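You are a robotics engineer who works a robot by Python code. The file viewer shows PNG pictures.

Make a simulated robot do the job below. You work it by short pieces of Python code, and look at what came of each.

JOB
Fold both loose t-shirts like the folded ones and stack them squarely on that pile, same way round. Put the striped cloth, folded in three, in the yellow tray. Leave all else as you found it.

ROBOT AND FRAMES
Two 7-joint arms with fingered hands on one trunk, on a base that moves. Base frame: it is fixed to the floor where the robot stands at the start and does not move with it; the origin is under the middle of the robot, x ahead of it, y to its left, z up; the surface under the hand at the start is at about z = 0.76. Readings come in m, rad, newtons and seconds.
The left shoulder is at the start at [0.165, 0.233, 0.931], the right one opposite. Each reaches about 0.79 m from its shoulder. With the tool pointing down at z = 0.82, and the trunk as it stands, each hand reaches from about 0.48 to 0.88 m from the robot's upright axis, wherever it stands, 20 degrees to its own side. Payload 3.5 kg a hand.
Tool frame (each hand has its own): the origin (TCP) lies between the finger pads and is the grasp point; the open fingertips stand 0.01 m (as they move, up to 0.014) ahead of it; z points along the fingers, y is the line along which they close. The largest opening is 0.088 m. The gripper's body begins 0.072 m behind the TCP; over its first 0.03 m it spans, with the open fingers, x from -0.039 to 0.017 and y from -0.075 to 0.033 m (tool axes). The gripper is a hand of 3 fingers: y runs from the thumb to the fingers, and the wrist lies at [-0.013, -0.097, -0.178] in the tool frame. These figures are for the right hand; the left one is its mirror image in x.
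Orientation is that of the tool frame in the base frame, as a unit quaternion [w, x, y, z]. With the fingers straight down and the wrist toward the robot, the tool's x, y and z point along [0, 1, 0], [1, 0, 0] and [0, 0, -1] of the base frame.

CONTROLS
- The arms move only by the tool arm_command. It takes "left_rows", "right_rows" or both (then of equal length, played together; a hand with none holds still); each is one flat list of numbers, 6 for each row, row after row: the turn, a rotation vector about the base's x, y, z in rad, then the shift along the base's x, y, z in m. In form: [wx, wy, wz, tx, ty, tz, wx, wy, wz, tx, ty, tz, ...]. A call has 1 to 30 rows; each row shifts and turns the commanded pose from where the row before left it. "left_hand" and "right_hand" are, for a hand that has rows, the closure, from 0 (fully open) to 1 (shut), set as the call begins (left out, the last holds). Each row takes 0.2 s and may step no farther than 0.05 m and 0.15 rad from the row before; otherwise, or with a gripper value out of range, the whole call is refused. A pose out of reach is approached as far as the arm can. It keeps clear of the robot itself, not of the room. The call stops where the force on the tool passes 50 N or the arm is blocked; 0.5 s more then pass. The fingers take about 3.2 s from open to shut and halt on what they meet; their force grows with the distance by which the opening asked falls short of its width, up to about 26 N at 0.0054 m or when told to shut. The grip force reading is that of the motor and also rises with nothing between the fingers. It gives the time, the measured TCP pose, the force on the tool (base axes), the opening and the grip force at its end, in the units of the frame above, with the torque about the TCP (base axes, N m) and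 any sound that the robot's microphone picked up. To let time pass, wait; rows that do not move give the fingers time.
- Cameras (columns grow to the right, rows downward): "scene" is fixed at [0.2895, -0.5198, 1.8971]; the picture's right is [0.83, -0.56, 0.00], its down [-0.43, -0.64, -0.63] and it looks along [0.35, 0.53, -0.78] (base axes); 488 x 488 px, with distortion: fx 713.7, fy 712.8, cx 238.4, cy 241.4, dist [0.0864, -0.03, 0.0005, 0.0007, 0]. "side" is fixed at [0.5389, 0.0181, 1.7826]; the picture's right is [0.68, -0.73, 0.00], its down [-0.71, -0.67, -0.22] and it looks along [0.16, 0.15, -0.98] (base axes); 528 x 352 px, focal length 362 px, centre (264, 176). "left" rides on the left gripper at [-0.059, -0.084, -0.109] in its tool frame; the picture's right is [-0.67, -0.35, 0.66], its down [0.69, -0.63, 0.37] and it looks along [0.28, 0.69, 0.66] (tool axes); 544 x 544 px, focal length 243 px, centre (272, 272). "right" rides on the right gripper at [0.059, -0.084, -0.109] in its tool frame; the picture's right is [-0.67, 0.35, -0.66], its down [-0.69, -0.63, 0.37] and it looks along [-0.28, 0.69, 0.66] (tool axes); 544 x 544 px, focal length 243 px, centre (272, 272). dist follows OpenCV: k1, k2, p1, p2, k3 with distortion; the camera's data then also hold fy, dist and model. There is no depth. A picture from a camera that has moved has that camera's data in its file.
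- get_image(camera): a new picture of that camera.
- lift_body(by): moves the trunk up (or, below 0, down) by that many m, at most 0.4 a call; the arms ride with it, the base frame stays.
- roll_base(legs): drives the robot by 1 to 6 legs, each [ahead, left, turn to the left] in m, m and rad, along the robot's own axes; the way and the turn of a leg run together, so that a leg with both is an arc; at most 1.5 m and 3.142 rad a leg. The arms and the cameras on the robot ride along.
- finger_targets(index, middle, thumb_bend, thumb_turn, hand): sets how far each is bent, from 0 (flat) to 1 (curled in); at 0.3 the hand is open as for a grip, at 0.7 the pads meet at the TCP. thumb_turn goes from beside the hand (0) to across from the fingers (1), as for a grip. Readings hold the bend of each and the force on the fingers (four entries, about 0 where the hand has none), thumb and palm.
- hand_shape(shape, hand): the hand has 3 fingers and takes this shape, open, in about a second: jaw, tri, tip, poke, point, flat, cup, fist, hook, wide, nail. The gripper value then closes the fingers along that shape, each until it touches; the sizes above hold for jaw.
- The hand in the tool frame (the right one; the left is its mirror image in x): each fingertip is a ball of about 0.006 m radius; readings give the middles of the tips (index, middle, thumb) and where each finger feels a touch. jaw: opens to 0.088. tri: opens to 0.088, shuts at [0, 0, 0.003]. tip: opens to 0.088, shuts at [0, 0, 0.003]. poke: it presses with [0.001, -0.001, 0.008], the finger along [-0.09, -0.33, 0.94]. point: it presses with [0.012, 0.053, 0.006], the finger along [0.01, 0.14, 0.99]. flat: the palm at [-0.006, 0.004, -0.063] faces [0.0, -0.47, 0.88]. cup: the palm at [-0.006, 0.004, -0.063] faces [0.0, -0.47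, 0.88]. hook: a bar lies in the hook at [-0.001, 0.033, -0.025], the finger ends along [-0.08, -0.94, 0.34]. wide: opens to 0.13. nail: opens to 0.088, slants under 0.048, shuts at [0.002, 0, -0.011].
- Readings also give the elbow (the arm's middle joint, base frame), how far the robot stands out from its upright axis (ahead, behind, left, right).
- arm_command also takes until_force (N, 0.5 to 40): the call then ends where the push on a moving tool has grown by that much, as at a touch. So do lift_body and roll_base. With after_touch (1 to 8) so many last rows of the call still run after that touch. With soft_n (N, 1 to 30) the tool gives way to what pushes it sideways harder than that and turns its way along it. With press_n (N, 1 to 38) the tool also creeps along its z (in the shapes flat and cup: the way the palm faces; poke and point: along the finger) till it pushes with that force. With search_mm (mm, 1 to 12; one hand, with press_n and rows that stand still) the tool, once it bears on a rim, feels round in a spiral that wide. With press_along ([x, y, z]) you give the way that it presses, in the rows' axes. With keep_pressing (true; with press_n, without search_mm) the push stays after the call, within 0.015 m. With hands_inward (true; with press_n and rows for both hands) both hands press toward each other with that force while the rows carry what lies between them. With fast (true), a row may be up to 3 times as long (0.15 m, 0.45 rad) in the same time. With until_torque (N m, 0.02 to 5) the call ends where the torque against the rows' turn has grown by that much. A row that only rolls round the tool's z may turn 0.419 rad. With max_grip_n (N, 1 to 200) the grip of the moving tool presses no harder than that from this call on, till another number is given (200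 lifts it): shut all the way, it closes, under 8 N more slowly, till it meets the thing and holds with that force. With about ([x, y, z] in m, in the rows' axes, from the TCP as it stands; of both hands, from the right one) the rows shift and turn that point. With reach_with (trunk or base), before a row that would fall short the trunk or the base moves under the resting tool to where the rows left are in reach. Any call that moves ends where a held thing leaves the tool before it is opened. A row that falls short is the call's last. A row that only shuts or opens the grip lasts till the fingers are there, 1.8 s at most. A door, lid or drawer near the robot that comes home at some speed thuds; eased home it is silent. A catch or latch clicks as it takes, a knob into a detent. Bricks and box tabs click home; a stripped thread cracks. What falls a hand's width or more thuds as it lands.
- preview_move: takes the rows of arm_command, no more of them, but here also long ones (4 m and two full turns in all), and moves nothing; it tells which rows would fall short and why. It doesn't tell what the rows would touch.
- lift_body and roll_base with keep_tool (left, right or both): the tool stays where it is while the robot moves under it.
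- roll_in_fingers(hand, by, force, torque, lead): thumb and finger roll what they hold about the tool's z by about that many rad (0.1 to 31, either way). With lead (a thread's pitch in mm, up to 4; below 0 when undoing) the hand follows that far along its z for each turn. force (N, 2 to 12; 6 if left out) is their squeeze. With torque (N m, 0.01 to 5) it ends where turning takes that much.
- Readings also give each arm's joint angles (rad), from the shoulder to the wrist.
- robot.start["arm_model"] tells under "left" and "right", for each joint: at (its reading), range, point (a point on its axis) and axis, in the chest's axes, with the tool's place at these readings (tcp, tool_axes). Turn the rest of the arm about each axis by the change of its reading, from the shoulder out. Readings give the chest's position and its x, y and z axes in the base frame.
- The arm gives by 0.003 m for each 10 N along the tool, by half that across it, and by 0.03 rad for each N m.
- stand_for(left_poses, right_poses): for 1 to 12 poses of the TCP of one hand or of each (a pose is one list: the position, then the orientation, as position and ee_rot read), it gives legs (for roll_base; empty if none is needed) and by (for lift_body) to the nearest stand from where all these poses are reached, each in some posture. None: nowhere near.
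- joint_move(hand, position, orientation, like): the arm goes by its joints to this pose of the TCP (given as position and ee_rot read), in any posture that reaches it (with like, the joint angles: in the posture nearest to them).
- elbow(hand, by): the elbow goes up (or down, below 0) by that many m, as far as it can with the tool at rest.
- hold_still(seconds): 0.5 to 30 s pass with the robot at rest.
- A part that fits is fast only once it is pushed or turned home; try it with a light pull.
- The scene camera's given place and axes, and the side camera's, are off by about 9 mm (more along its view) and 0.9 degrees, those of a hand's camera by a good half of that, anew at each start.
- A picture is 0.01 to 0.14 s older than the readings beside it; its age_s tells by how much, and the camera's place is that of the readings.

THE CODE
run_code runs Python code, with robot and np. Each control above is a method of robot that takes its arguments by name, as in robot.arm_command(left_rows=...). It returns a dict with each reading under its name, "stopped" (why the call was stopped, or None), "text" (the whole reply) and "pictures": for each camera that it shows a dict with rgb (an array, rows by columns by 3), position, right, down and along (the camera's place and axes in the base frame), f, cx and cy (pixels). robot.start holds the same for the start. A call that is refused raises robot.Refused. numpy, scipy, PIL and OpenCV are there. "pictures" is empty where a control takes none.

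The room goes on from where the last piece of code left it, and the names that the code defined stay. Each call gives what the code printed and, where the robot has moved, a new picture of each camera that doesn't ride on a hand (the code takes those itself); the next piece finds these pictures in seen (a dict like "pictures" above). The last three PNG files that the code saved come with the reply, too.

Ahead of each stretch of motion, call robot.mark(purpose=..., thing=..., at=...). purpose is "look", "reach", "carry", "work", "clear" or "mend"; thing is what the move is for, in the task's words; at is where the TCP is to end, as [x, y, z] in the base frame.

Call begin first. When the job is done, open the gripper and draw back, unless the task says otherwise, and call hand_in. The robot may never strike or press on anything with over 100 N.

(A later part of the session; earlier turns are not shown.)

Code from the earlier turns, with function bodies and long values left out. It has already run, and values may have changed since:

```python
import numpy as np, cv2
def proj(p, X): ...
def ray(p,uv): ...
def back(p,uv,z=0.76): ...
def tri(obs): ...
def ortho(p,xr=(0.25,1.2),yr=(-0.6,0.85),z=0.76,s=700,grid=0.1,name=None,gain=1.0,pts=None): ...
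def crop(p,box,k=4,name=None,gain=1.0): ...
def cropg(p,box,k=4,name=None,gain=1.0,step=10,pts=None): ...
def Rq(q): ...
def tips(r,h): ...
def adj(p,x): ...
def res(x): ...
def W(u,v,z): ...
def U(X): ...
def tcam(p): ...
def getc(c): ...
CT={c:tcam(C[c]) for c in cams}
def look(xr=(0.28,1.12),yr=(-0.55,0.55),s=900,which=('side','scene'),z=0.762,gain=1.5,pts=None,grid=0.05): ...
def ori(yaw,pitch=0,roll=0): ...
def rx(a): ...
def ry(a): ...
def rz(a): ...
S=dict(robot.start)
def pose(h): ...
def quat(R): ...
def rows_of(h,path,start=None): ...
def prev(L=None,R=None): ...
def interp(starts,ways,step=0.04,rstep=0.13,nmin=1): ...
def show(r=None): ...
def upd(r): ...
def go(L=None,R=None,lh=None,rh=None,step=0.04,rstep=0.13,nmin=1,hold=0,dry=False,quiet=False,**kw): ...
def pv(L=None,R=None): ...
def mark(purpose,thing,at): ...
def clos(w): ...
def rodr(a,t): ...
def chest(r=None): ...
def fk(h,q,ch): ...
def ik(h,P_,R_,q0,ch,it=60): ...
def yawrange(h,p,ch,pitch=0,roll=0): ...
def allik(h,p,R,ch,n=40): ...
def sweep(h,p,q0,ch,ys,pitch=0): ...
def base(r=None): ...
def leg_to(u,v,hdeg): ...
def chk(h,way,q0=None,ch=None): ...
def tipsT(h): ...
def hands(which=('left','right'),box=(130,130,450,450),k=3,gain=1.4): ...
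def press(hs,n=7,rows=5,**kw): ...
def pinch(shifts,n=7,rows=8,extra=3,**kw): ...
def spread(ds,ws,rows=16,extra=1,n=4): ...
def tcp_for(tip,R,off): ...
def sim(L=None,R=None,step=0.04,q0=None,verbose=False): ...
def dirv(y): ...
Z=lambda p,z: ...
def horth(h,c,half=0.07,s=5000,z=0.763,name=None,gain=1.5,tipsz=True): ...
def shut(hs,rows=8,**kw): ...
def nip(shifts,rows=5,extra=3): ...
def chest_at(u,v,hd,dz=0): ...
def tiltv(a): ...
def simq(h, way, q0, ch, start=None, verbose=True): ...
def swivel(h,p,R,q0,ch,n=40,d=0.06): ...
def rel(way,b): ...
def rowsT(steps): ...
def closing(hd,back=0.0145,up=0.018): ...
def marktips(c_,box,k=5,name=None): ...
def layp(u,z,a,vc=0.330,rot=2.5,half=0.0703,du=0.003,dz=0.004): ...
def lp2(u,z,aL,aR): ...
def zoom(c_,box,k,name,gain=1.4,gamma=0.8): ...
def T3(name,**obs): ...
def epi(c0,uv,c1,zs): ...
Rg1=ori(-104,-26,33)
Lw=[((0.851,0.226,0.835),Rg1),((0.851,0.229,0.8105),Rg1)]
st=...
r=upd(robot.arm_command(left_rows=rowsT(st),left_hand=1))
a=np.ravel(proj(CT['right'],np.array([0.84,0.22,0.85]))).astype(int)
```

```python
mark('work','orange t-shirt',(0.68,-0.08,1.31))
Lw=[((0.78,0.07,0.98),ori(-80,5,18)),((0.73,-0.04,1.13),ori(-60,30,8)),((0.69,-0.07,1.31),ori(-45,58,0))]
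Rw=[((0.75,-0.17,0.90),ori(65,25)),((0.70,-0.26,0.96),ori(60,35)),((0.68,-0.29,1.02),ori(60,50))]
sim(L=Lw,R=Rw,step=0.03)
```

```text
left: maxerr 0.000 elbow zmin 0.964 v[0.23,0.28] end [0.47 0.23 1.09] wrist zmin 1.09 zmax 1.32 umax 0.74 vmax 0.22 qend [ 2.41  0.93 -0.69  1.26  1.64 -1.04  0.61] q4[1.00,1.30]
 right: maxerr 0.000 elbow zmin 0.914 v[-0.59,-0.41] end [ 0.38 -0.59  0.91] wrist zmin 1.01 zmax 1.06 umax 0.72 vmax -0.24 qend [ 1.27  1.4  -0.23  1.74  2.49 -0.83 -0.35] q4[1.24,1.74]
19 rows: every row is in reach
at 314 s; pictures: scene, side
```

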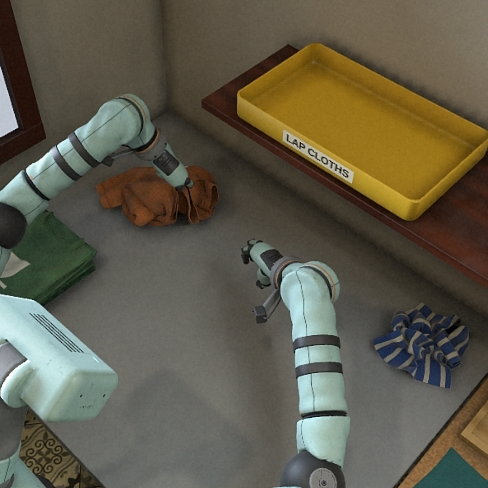

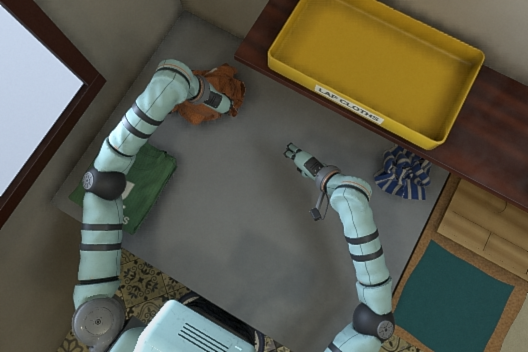

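```python
go(L=Lw,R=Rw,step=0.028)
hands(box=(0,0,544,544),k=2)
```

```text
t=321.8 stopped=None
 left: p=[ 0.6901 -0.0711  1.3097] F=[-0.3 -0.1 -1.9] w=0.0000 g=26.2 ff=[0.0, 0.0, 0.1, 0.1, 0.1, 0.1] elb=[0.465 0.234 1.097] q=[ 2.42  0.94 -0.71  1.27  1.65 -1.03  0.62]
 right: p=[ 0.6804 -0.292   1.0191] F=[-1.5 -0.3 -2. ] w=0.0361 g=0.0 ff=[0.0, 0.1, 0.1, 0.0, 0.1, 0.0] elb=[ 0.368 -0.591  0.921] q=[ 1.26  1.43 -0.24  1.75  2.52 -0.82 -0.38] ["left joints allow a turn about the tool's z of: [0.873, -1.745]", "right joints allow a turn about the tool's z of: [0.349, -1.047]", 'stops so far: 1']
at 322 s; pictures: scene, side, h_left.png, h_right.png
```

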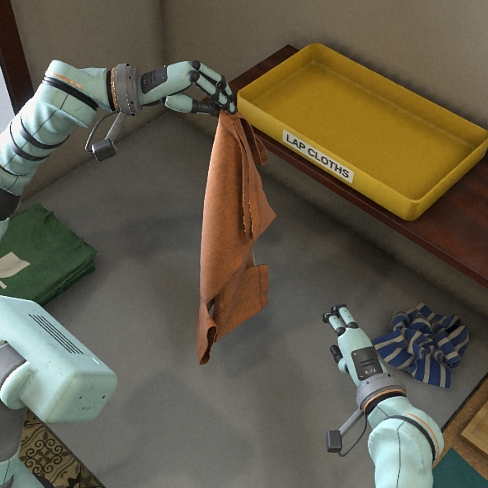

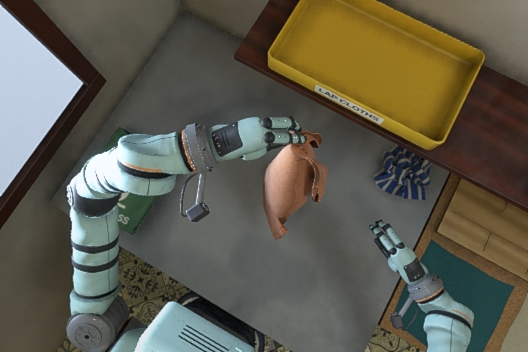

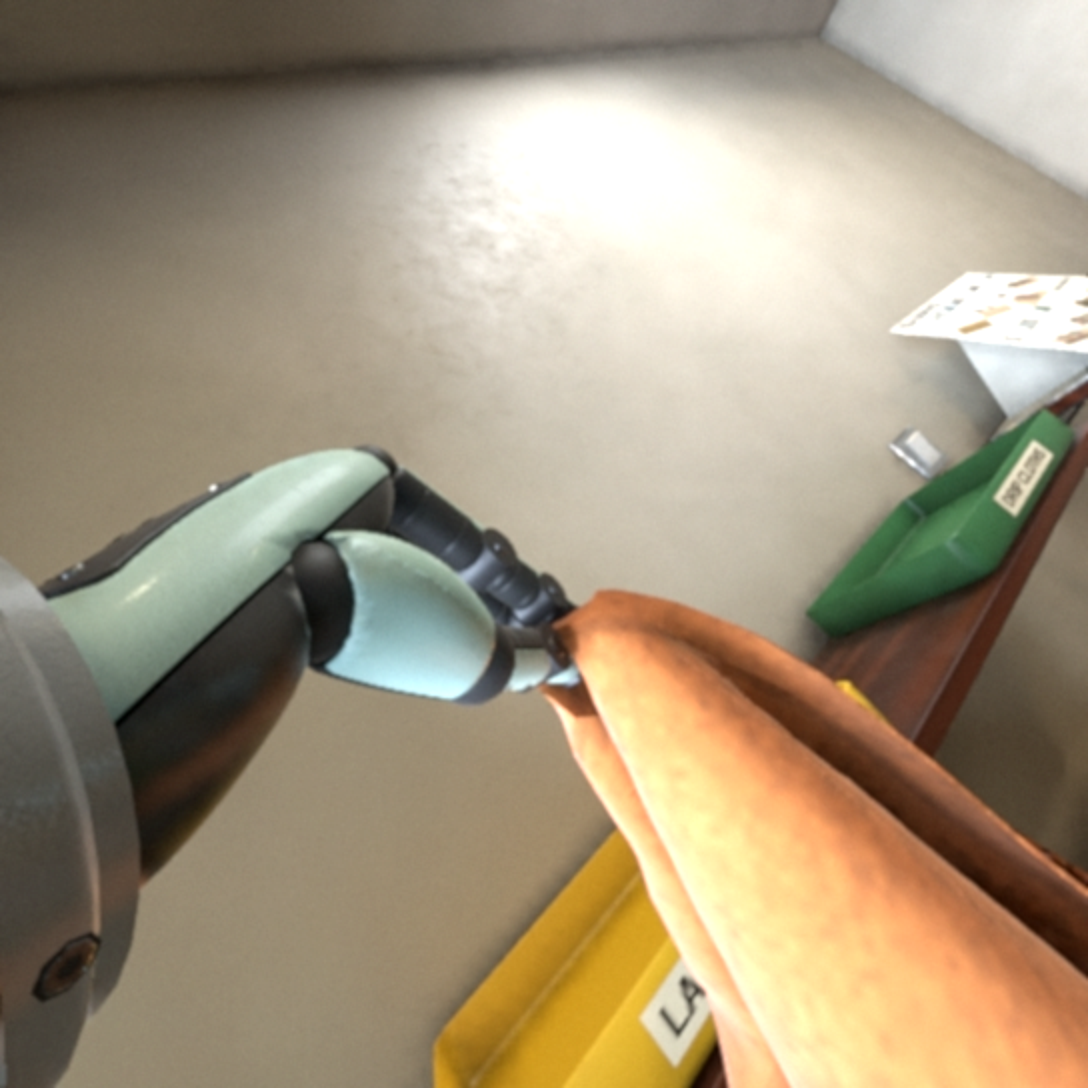

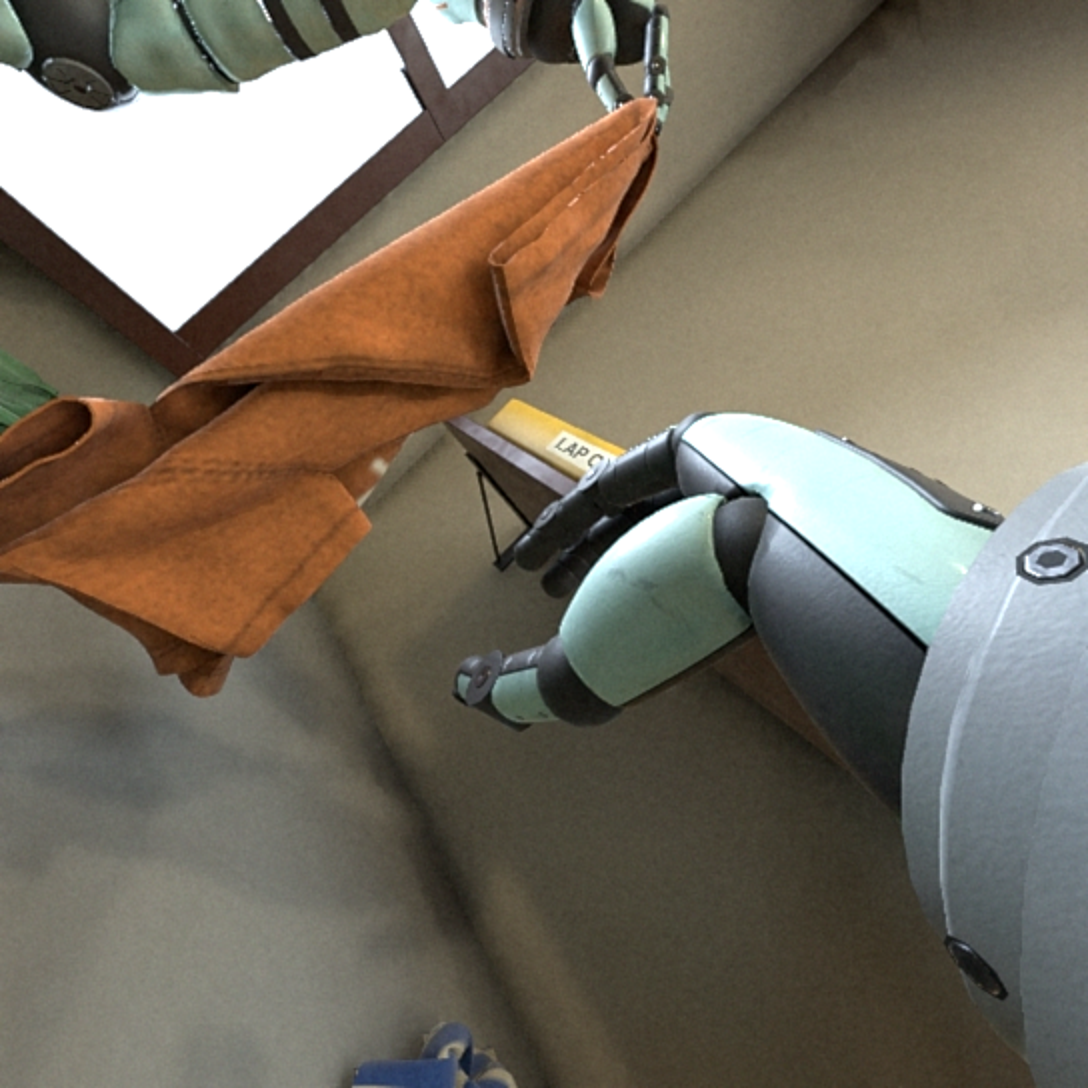

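```python
for c_ in ('side','scene','left','right'): CT[c_]=getc(c_)
zoom('scene',(180,95,300,375),4,'a.png',gain=1.2)
zoom('side',(250,115,345,250),8,'b.png',gain=1.1)
zoom('right',(130,30,350,280),5,'c.png',gain=1.3)
```

```text
at 325 s; pictures: a.png, b.png, c.png
```

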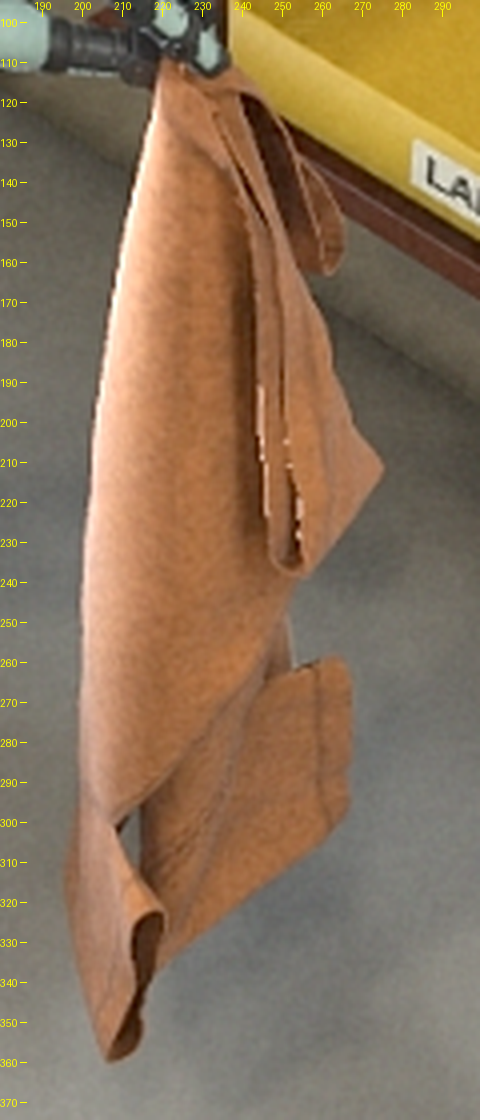

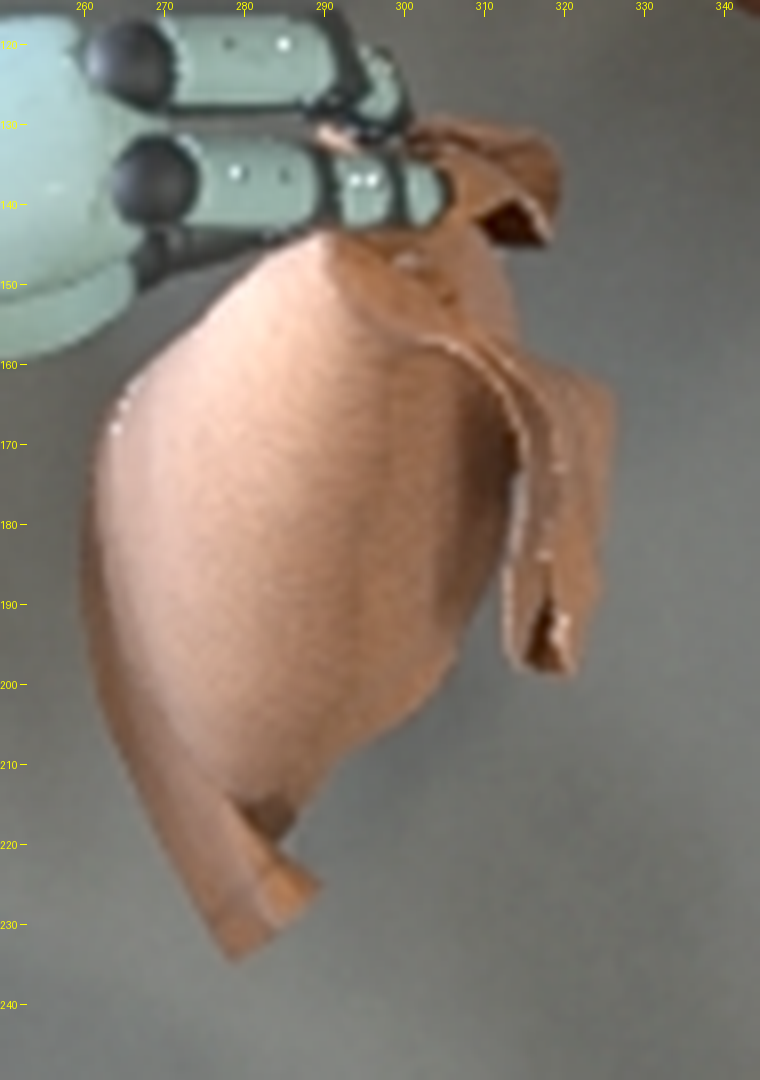

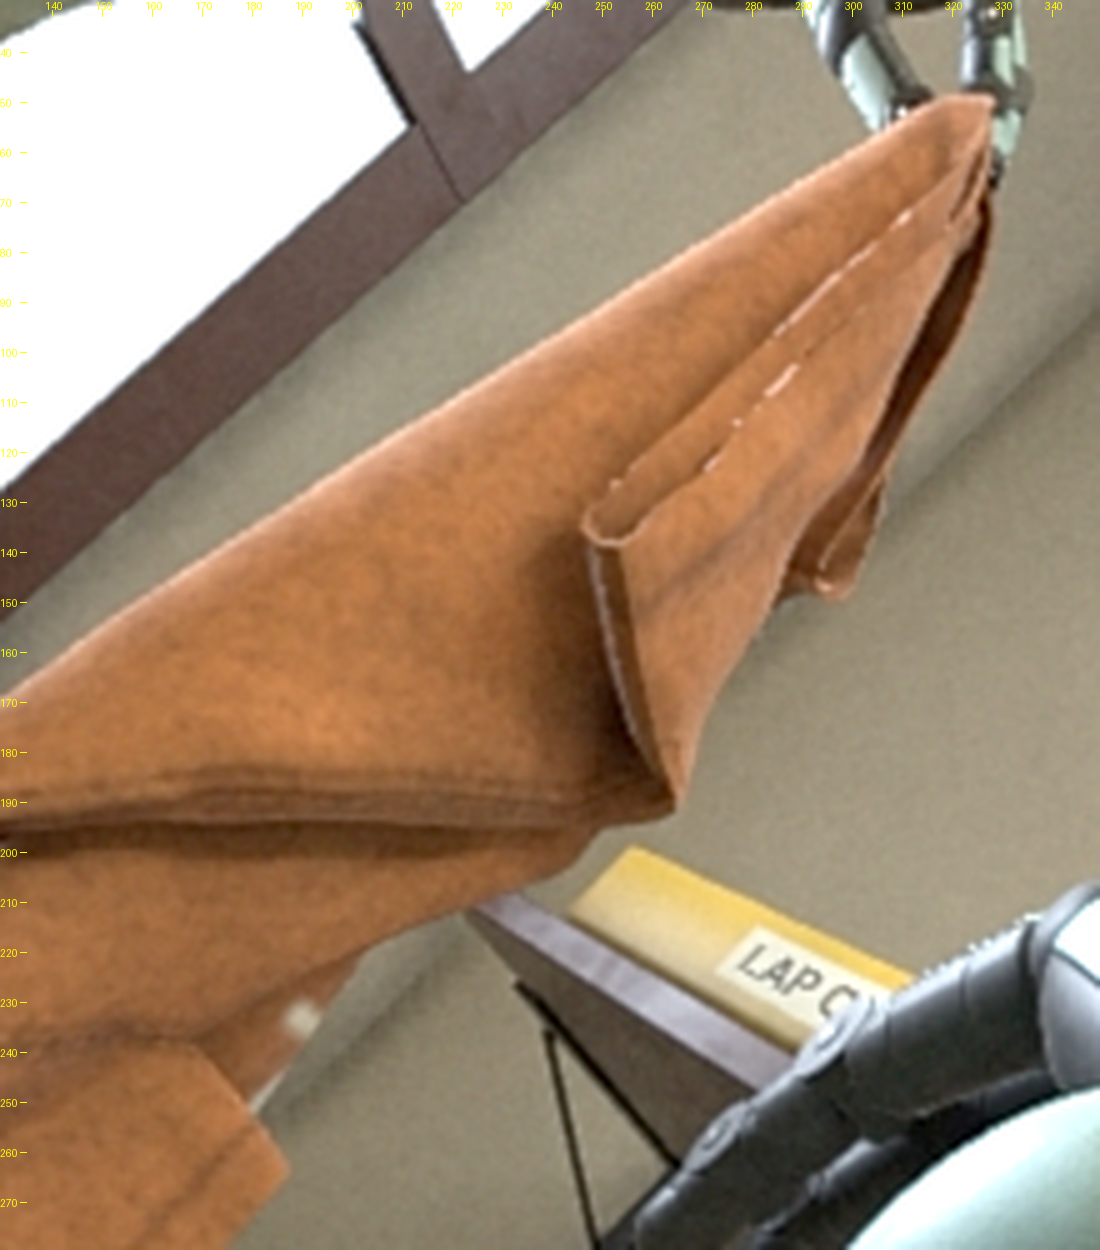

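```python
cB=T3('cornerB',scene=(251,238),side=(318,198),right=(250,137))
cB2=T3('cornerB sr',scene=(251,238),right=(250,137))
fB=T3('foldB',scene=(275.5,211),side=(326.5,163),right=(265,191))
cA=T3('cornerA',scene=(262,162.5),right=(295,149))
T3('hem mid B',scene=(249,180),side=(315,163),right=(290,97))
T3('armpit B',scene=(209,299),right=(85,192))
T3('sleeveB up',scene=(218,322),right=(42,201))
T3('sleeveA up',scene=(265,258),right=(186,263))
T3('sleeveA low',scene=(266,296),right=(123,328))
T3('armpit A',scene=(246,263),right=(168,238))
T3('shoulder A',scene=(217,337),right=(0,283))
zoom('right',(0,170,230,360),5,'c.png',gain=1.5)
zoom('left',(250,270,544,544),4,'a.png',gain=0.9)
```

```text
cornerB [ 0.6642 -0.145   1.1307] [0.0023 0.0015 0.0009]
cornerB sr [ 0.6634 -0.145   1.1306] [0.0016 0.0016]
foldB [ 0.732  -0.1291  1.1217] [0.0009 0.0013 0.0013]
cornerA [ 0.7332 -0.0995  1.1993] [0.0019 0.0019]
hem mid B [ 0.6855 -0.112   1.2139] [0.0057 0.0098 0.0087]
armpit B [ 0.6179 -0.1011  0.9835] [0.0007 0.0007]
sleeveB up [ 0.6021 -0.1334  0.965 ] [0.0039 0.0039]
sleeveA up [ 0.7357 -0.1129  0.9914] [0.0007 0.0007]
sleeveA low [ 0.7372 -0.1186  0.8878] [0.0025 0.0025]
armpit A [ 0.7018 -0.1021  0.9997] [0.0004 0.0004]
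shoulder A [ 0.6236 -0.1129  0.8805] [0.0004 0.0004]
at 325 s; pictures: c.png, a.png
```

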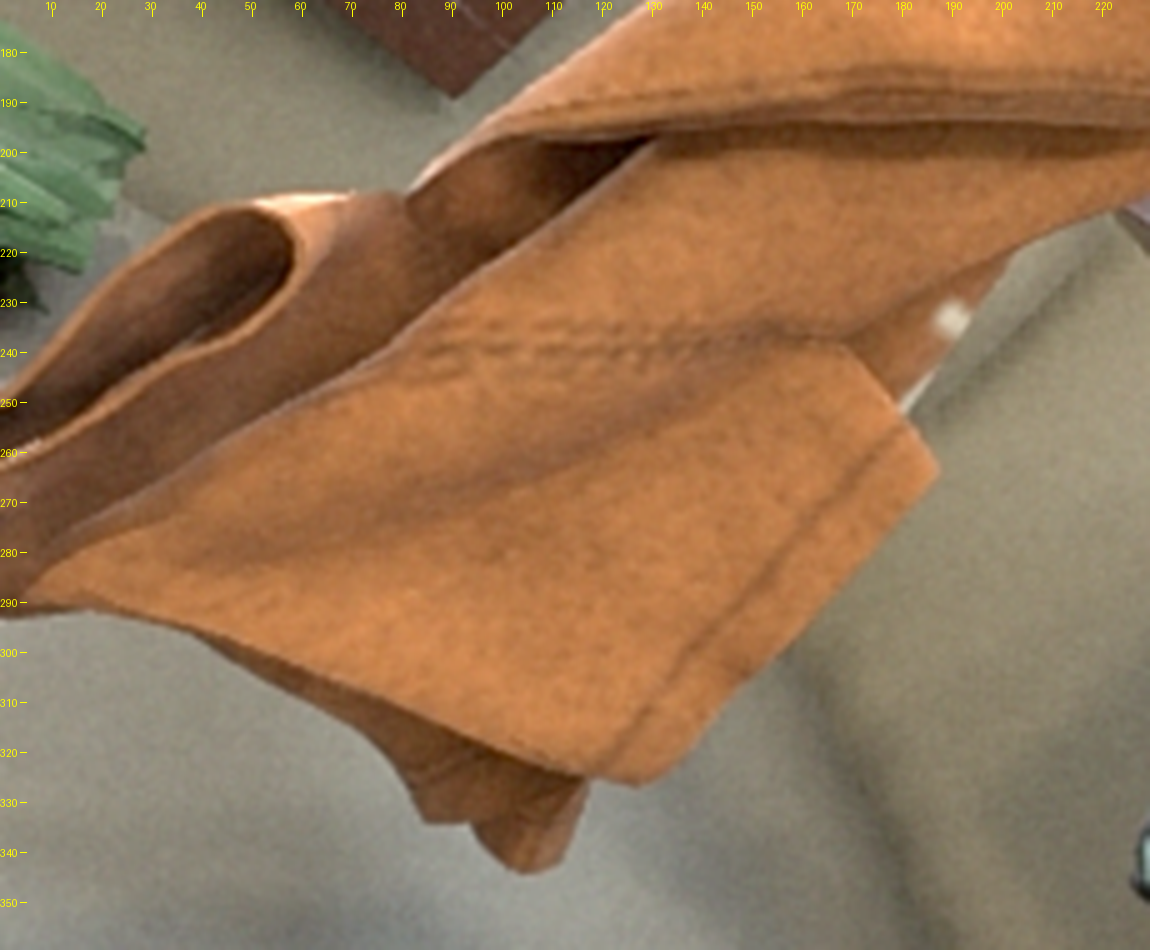

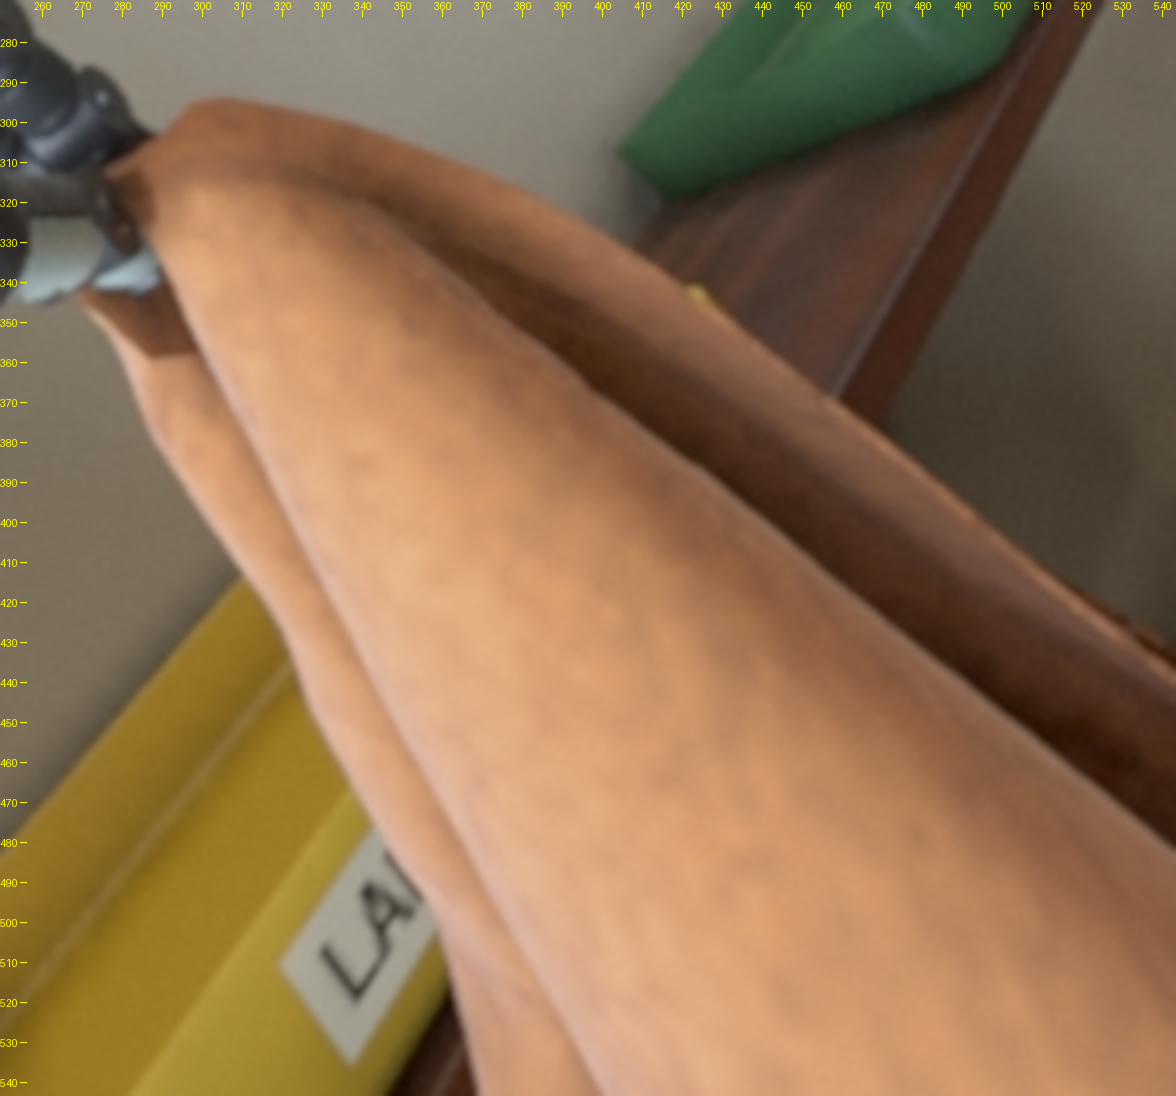

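```python
mark('reach','orange t-shirt',(0.735,-0.085,1.215))
RA=ori(12,0,90)
Rw=[((0.71,-0.25,1.12),ori(35,25,45)),((0.752,-0.165,1.21),RA)]
sim(R=Rw,step=0.03)
```

```text
right: maxerr 0.000 elbow zmin 0.939 v[-0.59,-0.45] end [ 0.48 -0.45  1.03] wrist zmin 1.08 zmax 1.20 umax 0.69 vmax -0.36 qend [ 2.17  1.01 -0.87  1.03  2.64 -0.97  1.17] q4[1.03,1.71]
14 rows: every row is in reach
at 325 s; pictures: scene, side
```

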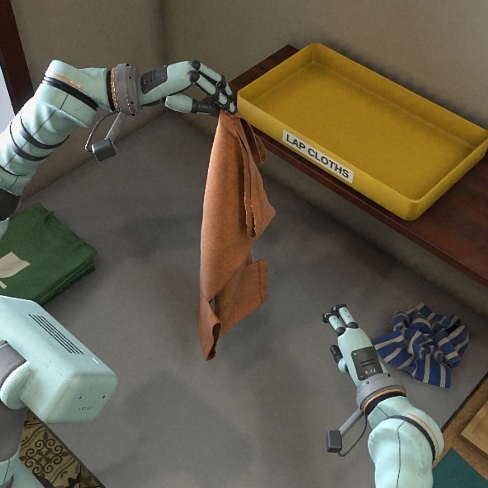

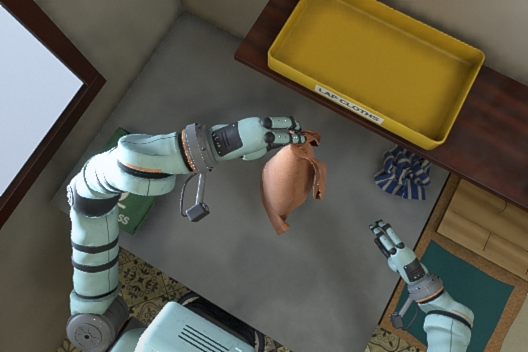

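```python
go(R=Rw,rh=clos(0.03),step=0.03)
def grab_all():
    for c_ in ('side','scene','left','right'): CT[c_]=getc(c_)
grab_all()
print(tipsT('right'))
zoom('scene',(200,95,320,245),7,'a.png',gain=1.2)
zoom('side',(275,110,385,210),10,'b.png',gain=1.1)
zoom('right',(60,150,400,490),3,'c.png',gain=1.3)
```

```text
t=329.2 stopped=None
 left: p=[ 0.6899 -0.0705  1.3101] F=[-1.1 -0.3 -1.9] w=0.0000 g=26.2 ff=[0.1, 0.0, 0.0, 0.0, 0.0, 0.0] elb=[0.465 0.234 1.096] q=[ 2.42  0.94 -0.71  1.28  1.65 -1.03  0.62]
 right: p=[ 0.7519 -0.1635  1.2112] F=[-2.7 -0.7 -2. ] w=0.0312 g=0.0 ff=[0.0, 0.0, 0.0, 0.1, 0.0, 0.1] elb=[ 0.484 -0.451  1.022] q=[ 2.12  0.99 -0.74  1.06  2.51 -1.01  1.25] ["right joints allow a turn about the tool's z of: [0.698, -1.396]", 'stops so far: 1']
[[ 0.772  -0.1565  1.2166]
 [ 0.7713 -0.1563  1.2019]
 [ 0.7295 -0.1665  1.2116]]
at 329 s; pictures: scene, side, a.png, b.png, c.png
```

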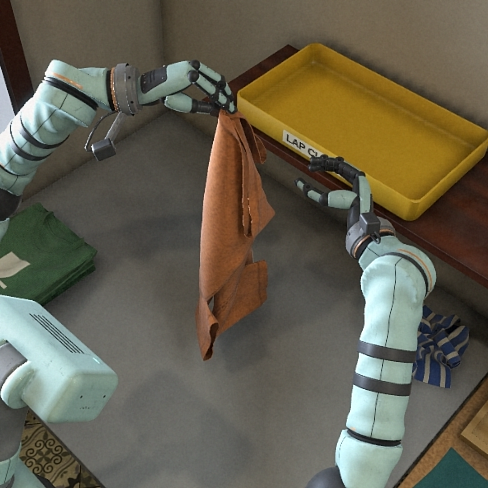

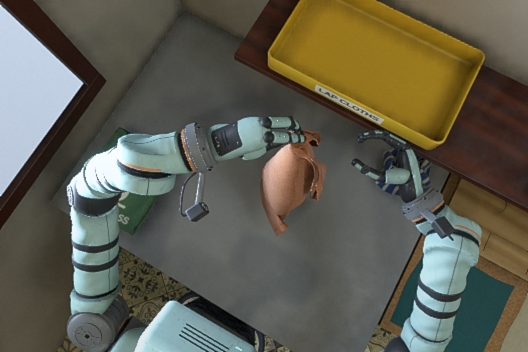

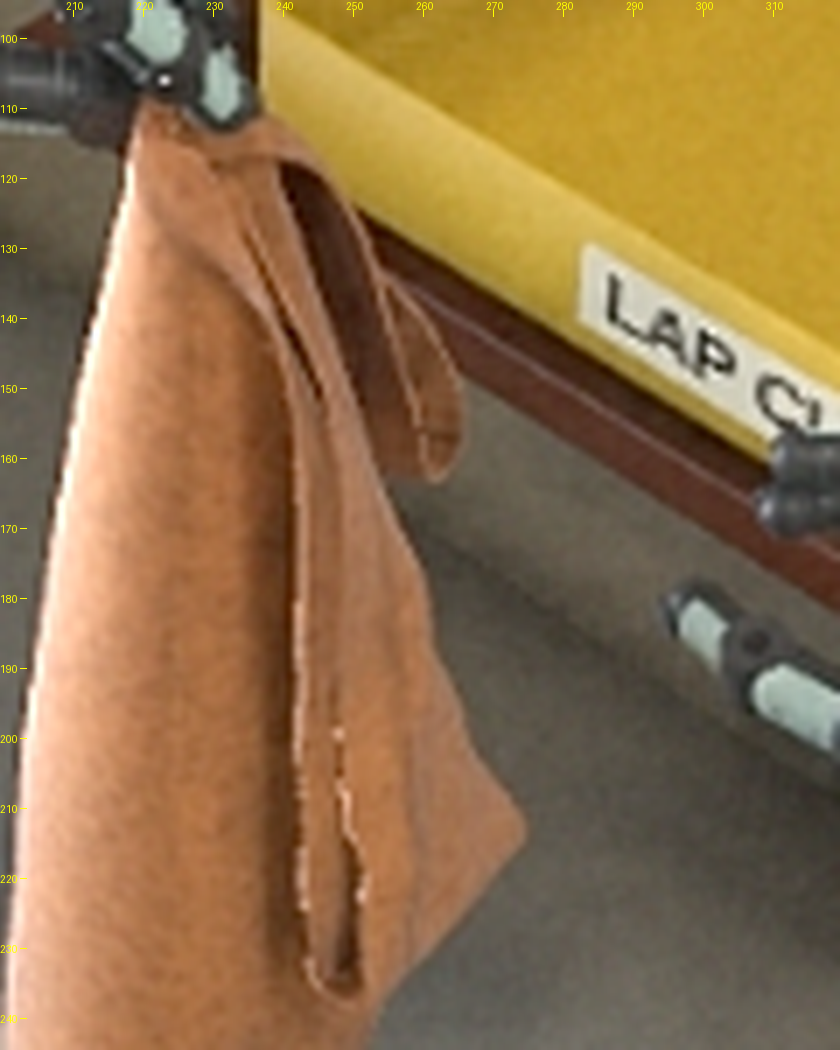

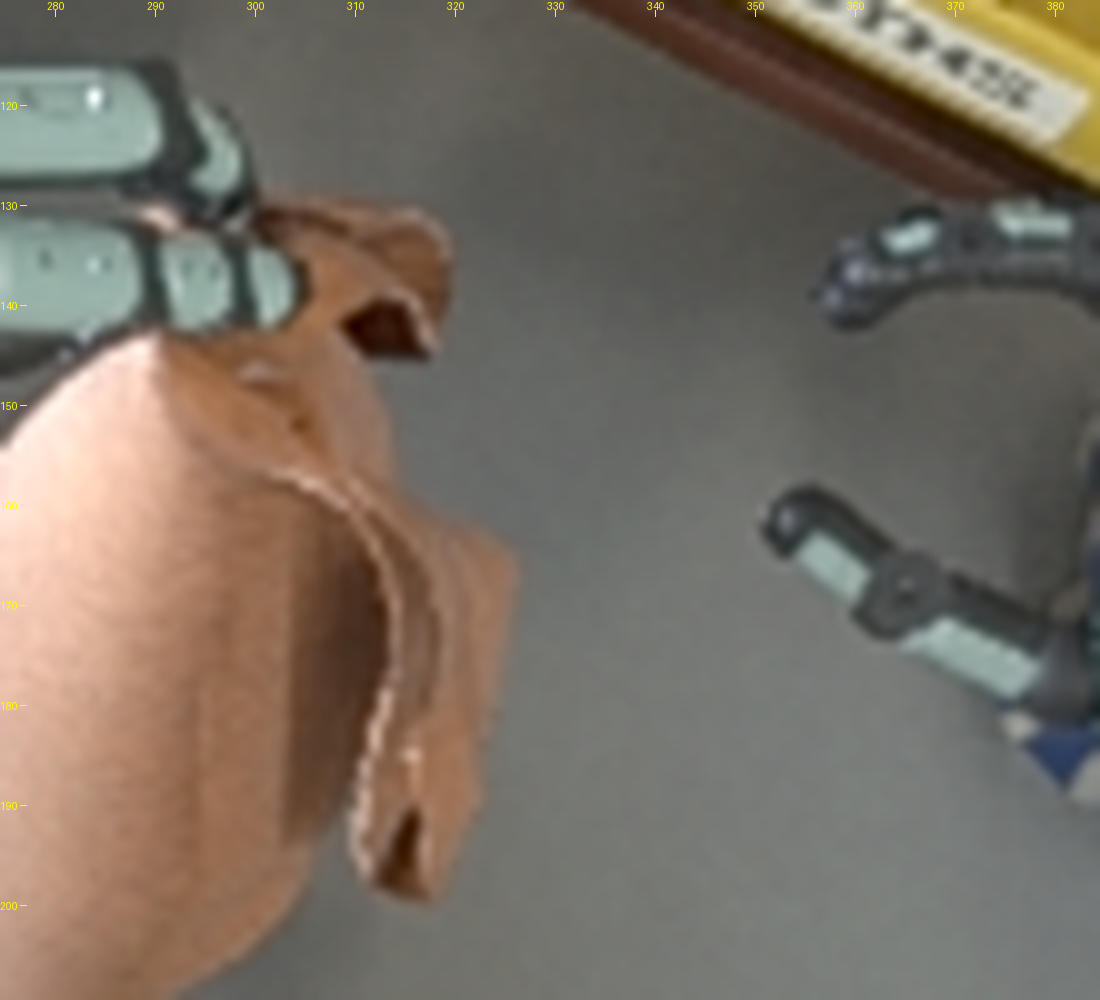

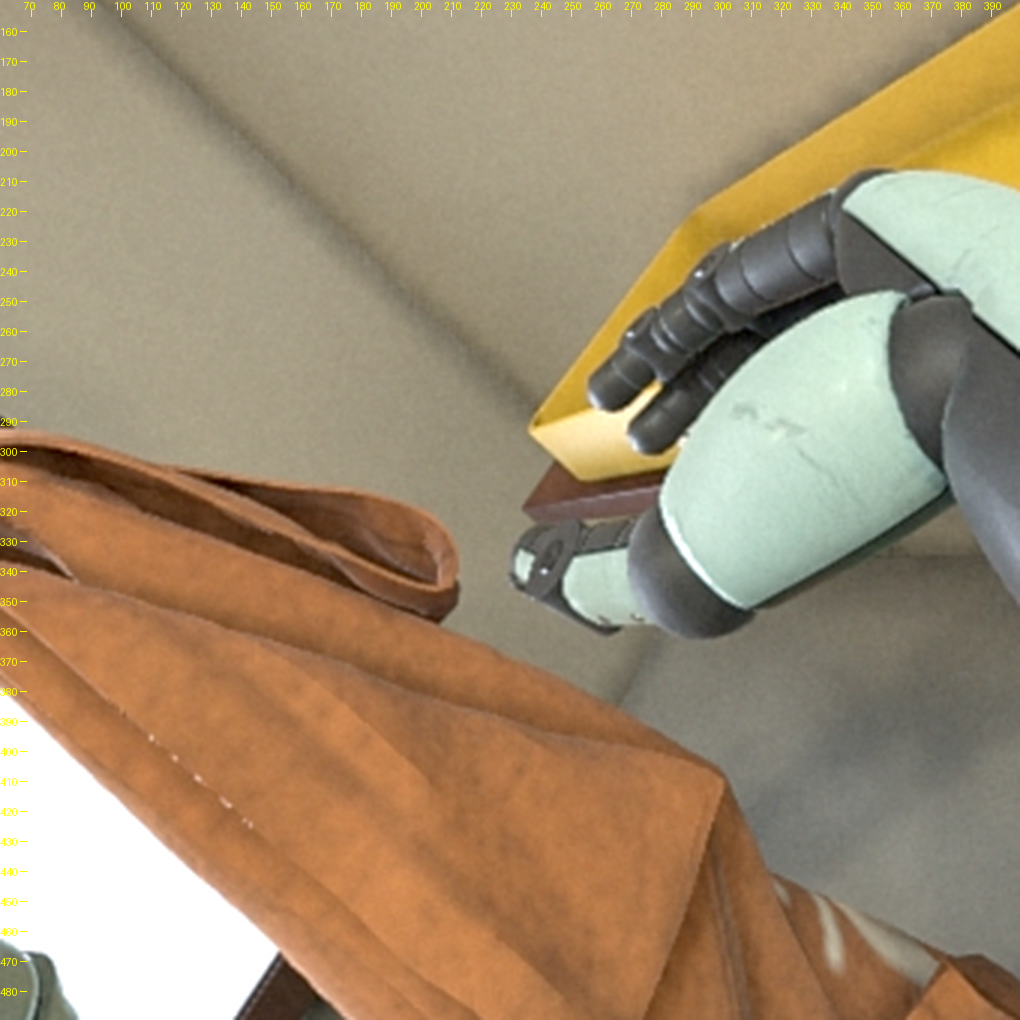

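```python
T3('corner',scene=(261.5,163),right=(211,344),side=(317,144.5))
T3('corner sr',scene=(261.5,163),right=(211,344))
def epi2(c0,uv,c1,axis,vals,c2=None):
    p=CT[c0]; d=ray(p,np.array(uv,float))
    for z in vals:
        X=p['position']+d*(z-p['position'][axis])/d[axis]; print(np.round(X,3),np.round(np.ravel(proj(CT[c1],X)),1), np.round(np.ravel(proj(CT[c2],X)),1) if c2 else '')
print('near layer edge'); epi2('right',(180,339),'scene',1,(-0.105,-0.10,-0.095,-0.09),'side')
print('far layer edge'); epi2('right',(185,314),'scene',1,(-0.105,-0.10,-0.095,-0.09,-0.085),'side')
print('ridge'); epi2('right',(190,351),'scene',1,(-0.11,-0.105,-0.10,-0.095,-0.09),'side')
print('Bfold'); epi2('right',(170,371),'scene',1,(-0.125,-0.12,-0.115,-0.11,-0.105),'side')
for t in tipsT('right'): print(np.ravel(proj(CT['scene'],t)),np.ravel(proj(CT['side'],t)),np.ravel(proj(CT['right'],t)))
```

```text
corner [ 0.7322 -0.0983  1.1988] [0.0013 0.0038 0.0025]
corner sr [ 0.7341 -0.097   1.1982] [0.0024 0.0024]
near layer edge
[ 0.724 -0.105  1.223] [262.5 155.1] [321.2 145. ]
[ 0.725 -0.1    1.222] [260.1 153.6] [318.5 143.3]
[ 0.725 -0.095  1.221] [257.8 152.2] [315.9 141.6]
[ 0.726 -0.09   1.22 ] [255.5 150.7] [313.3 139.9]
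far layer edge
[ 0.739 -0.105  1.231] [270.  145.1] [326.5 135.4]
[ 0.74  -0.1    1.231] [267.9 143.3] [324.  133.4]
[ 0.741 -0.095  1.23 ] [265.7 141.6] [321.4 131.5]
[ 0.742 -0.09   1.229] [263.6 139.9] [318.9 129.5]
[ 0.744 -0.085  1.228] [261.5 138.3] [316.4 127.6]
ridge
[ 0.721 -0.11   1.213] [263.5 162.9] [322.2 149.7]
[ 0.722 -0.105  1.212] [261.1 161.6] [319.5 148.1]
[ 0.722 -0.1    1.21 ] [258.8 160.3] [316.9 146.5]
[ 0.723 -0.095  1.209] [256.4 159. ] [314.3 144.9]
[ 0.724 -0.09   1.208] [254.1 157.7] [311.6 143.3]
Bfold
[ 0.704 -0.125  1.219] [263.4 171.3] [326.1 162.3]
[ 0.704 -0.12   1.218] [260.8 170.1] [323.3 160.8]
[ 0.704 -0.115  1.217] [258.1 168.9] [320.4 159.4]
[ 0.705 -0.11   1.215] [255.5 167.7] [317.6 157.9]
[ 0.705 -0.105  1.214] [252.9 166.4] [314.8 156.5]
[313.1444 159.0208] [362.7967 136.4162] [260.473  281.1288]
[311.6334 166.8769] [360.0781 139.5525] [275.0536 297.2152]
[298.5551 180.7517] [355.7646 162.3683] [235.1345 342.1257]
at 329 s; pictures: none, as the robot has not moved
```

```python
RA=ori(19,0,90)
th_off=np.array(S['right_fingertips'][2]); print(th_off)
go(R=[(tcp_for((0.7385,-0.108,1.217),RA,th_off),RA)],step=0.015)
grab_all(); print(tipsT('right'))
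zoom('scene',(220,110,320,210),9,'a.png',gain=1.2)
zoom('side',(285,110,365,180),12,'b.png',gain=1.1)
zoom('right',(120,220,340,440),5,'c.png',gain=1.3)
```

```text
[ 0.0005 -0.0226  0.0017]
t=332.2 stopped=None
 left: p=[ 0.6899 -0.0703  1.3102] F=[-0.9  0.5 -1.9] w=0.0000 g=26.3 ff=[0.1, 0.0, 0.0, 0.1, 0.0, 0.0] elb=[0.465 0.235 1.097] q=[ 2.42  0.94 -0.71  1.28  1.64 -1.02  0.62]
 right: p=[ 0.7606 -0.1019  1.2158] F=[-2.7 -1.8 -2.4] w=0.0312 g=0.0 ff=[0.0, 0.1, 0.0, 0.0, 0.0, 0.0] elb=[ 0.505 -0.375  1.032] q=[ 2.19  0.72 -0.58  0.76  2.46 -1.2   1.19] ["right joints allow a turn about the tool's z of: [0.349, -0.873]", 'stops so far: 1']
[[ 0.7797 -0.0925  1.2211]
 [ 0.7789 -0.0925  1.2064]
 [ 0.7386 -0.1076  1.2162]]
at 332 s; pictures: scene, side, a.png, b.png, c.png
```

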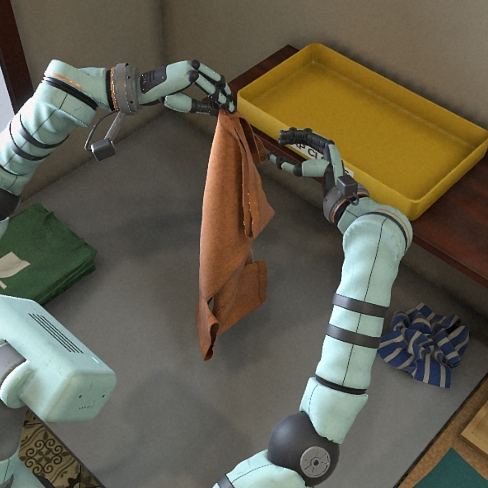

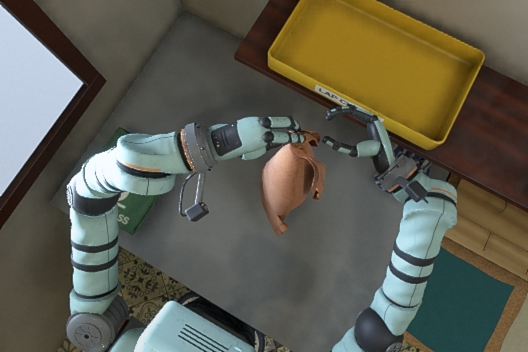

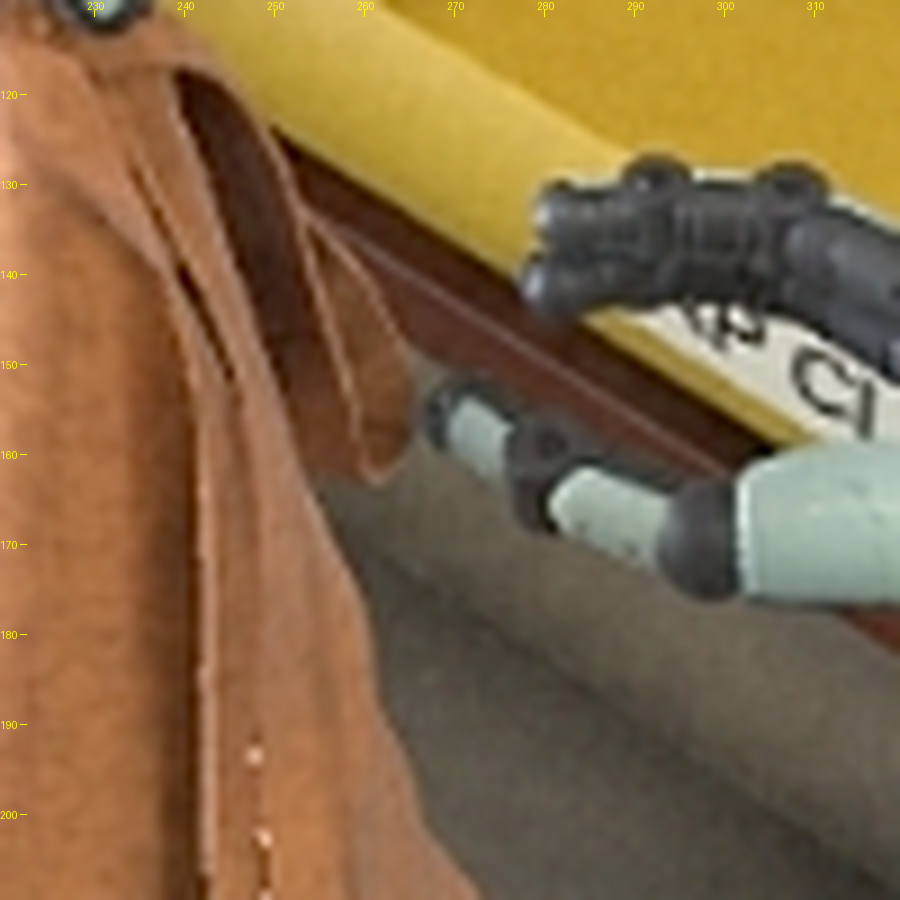

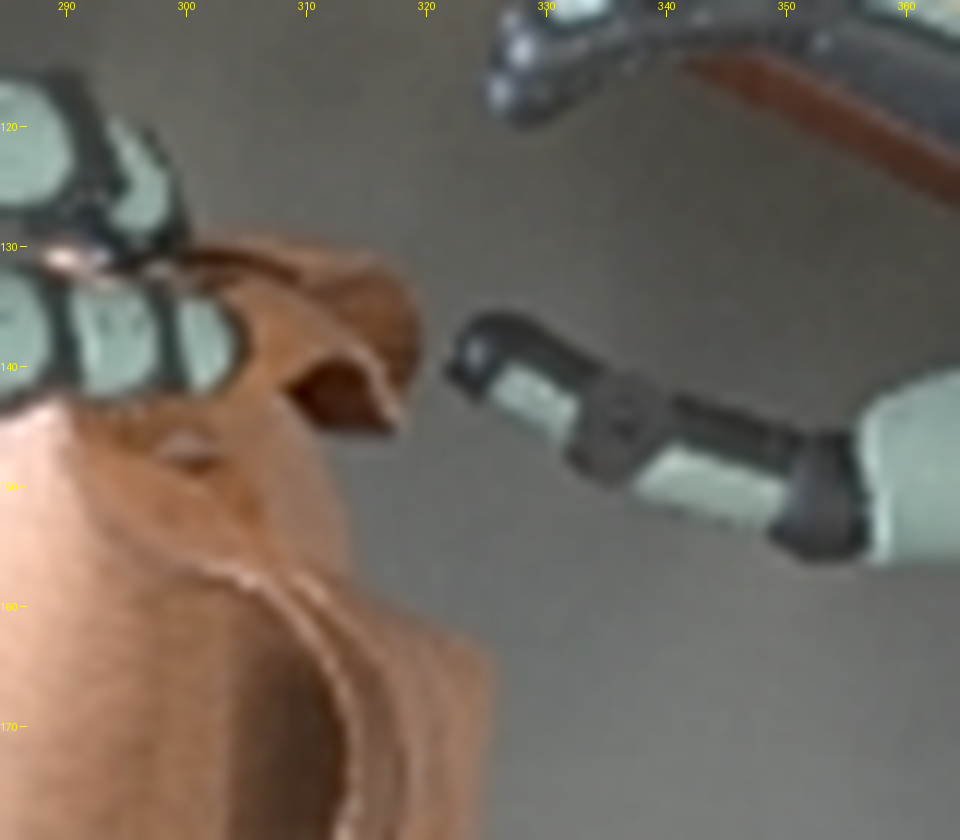

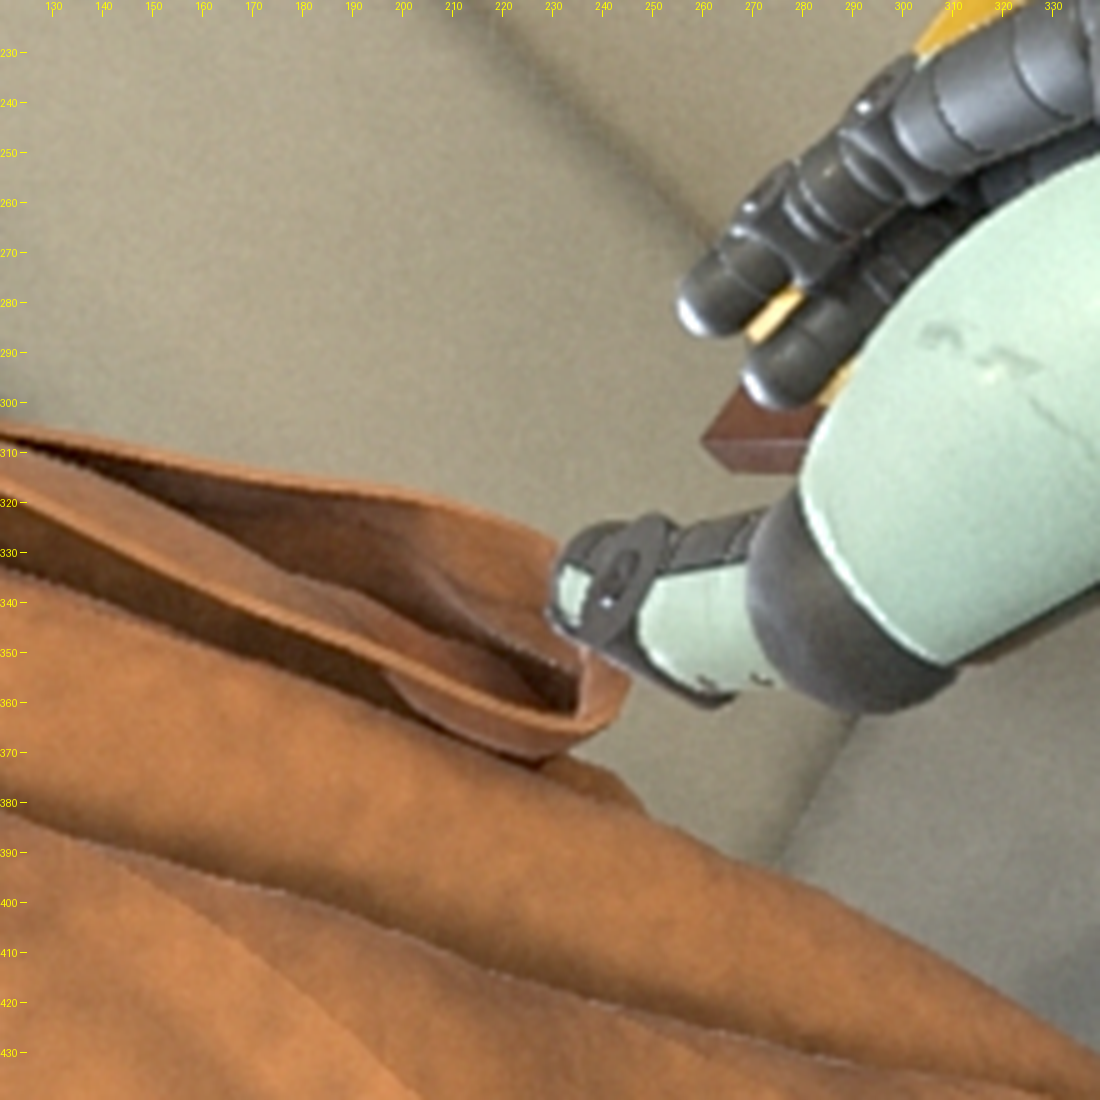

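```python
for X in [(0.7345,-0.093,1.217),(0.730,-0.070,1.213)]: print(np.ravel(proj(CT['right'],np.array(X))),np.ravel(proj(CT['side'],np.array(X))),np.ravel(proj(CT['scene'],np.array(X))))
go(R=[(tcp_for((0.734,-0.093,1.217),RA,th_off),RA),(tcp_for((0.7295,-0.070,1.214),RA,th_off),RA)],step=0.007)
grab_all()
zoom('side',(285,110,365,180),12,'b.png',gain=1.1)
zoom('right',(120,220,340,440),5,'c.png',gain=1.3)
```

```text
[219.7703 344.5442] [317.1195 136.9939] [260.9964 150.212 ]
[208.1036 350.0076] [302.9496 133.3802] [246.6726 146.1065]
t=333.9 stopped=None
 left: p=[ 0.6898 -0.0701  1.3102] F=[-1.   0.5 -1.9] w=0.0000 g=25.9 ff=[0.1, 0.1, 0.0, 0.0, 0.0, 0.0] elb=[0.465 0.235 1.097] q=[ 2.42  0.94 -0.71  1.28  1.64 -1.02  0.62]
 right: p=[ 0.7509 -0.0638  1.214 ] F=[-1.8 -0.1 -1.3] w=0.0312 g=0.0 ff=[0.0, 0.0, 0.0, 0.0, 0.0, 0.1] elb=[ 0.508 -0.364  1.027] q=[ 2.18  0.69 -0.61  0.84  2.38 -1.09  1.24] ["right joints allow a turn about the tool's z of: [0.349, -1.047]", 'stops so far: 1']
at 334 s; pictures: scene, side, b.png, c.png
```

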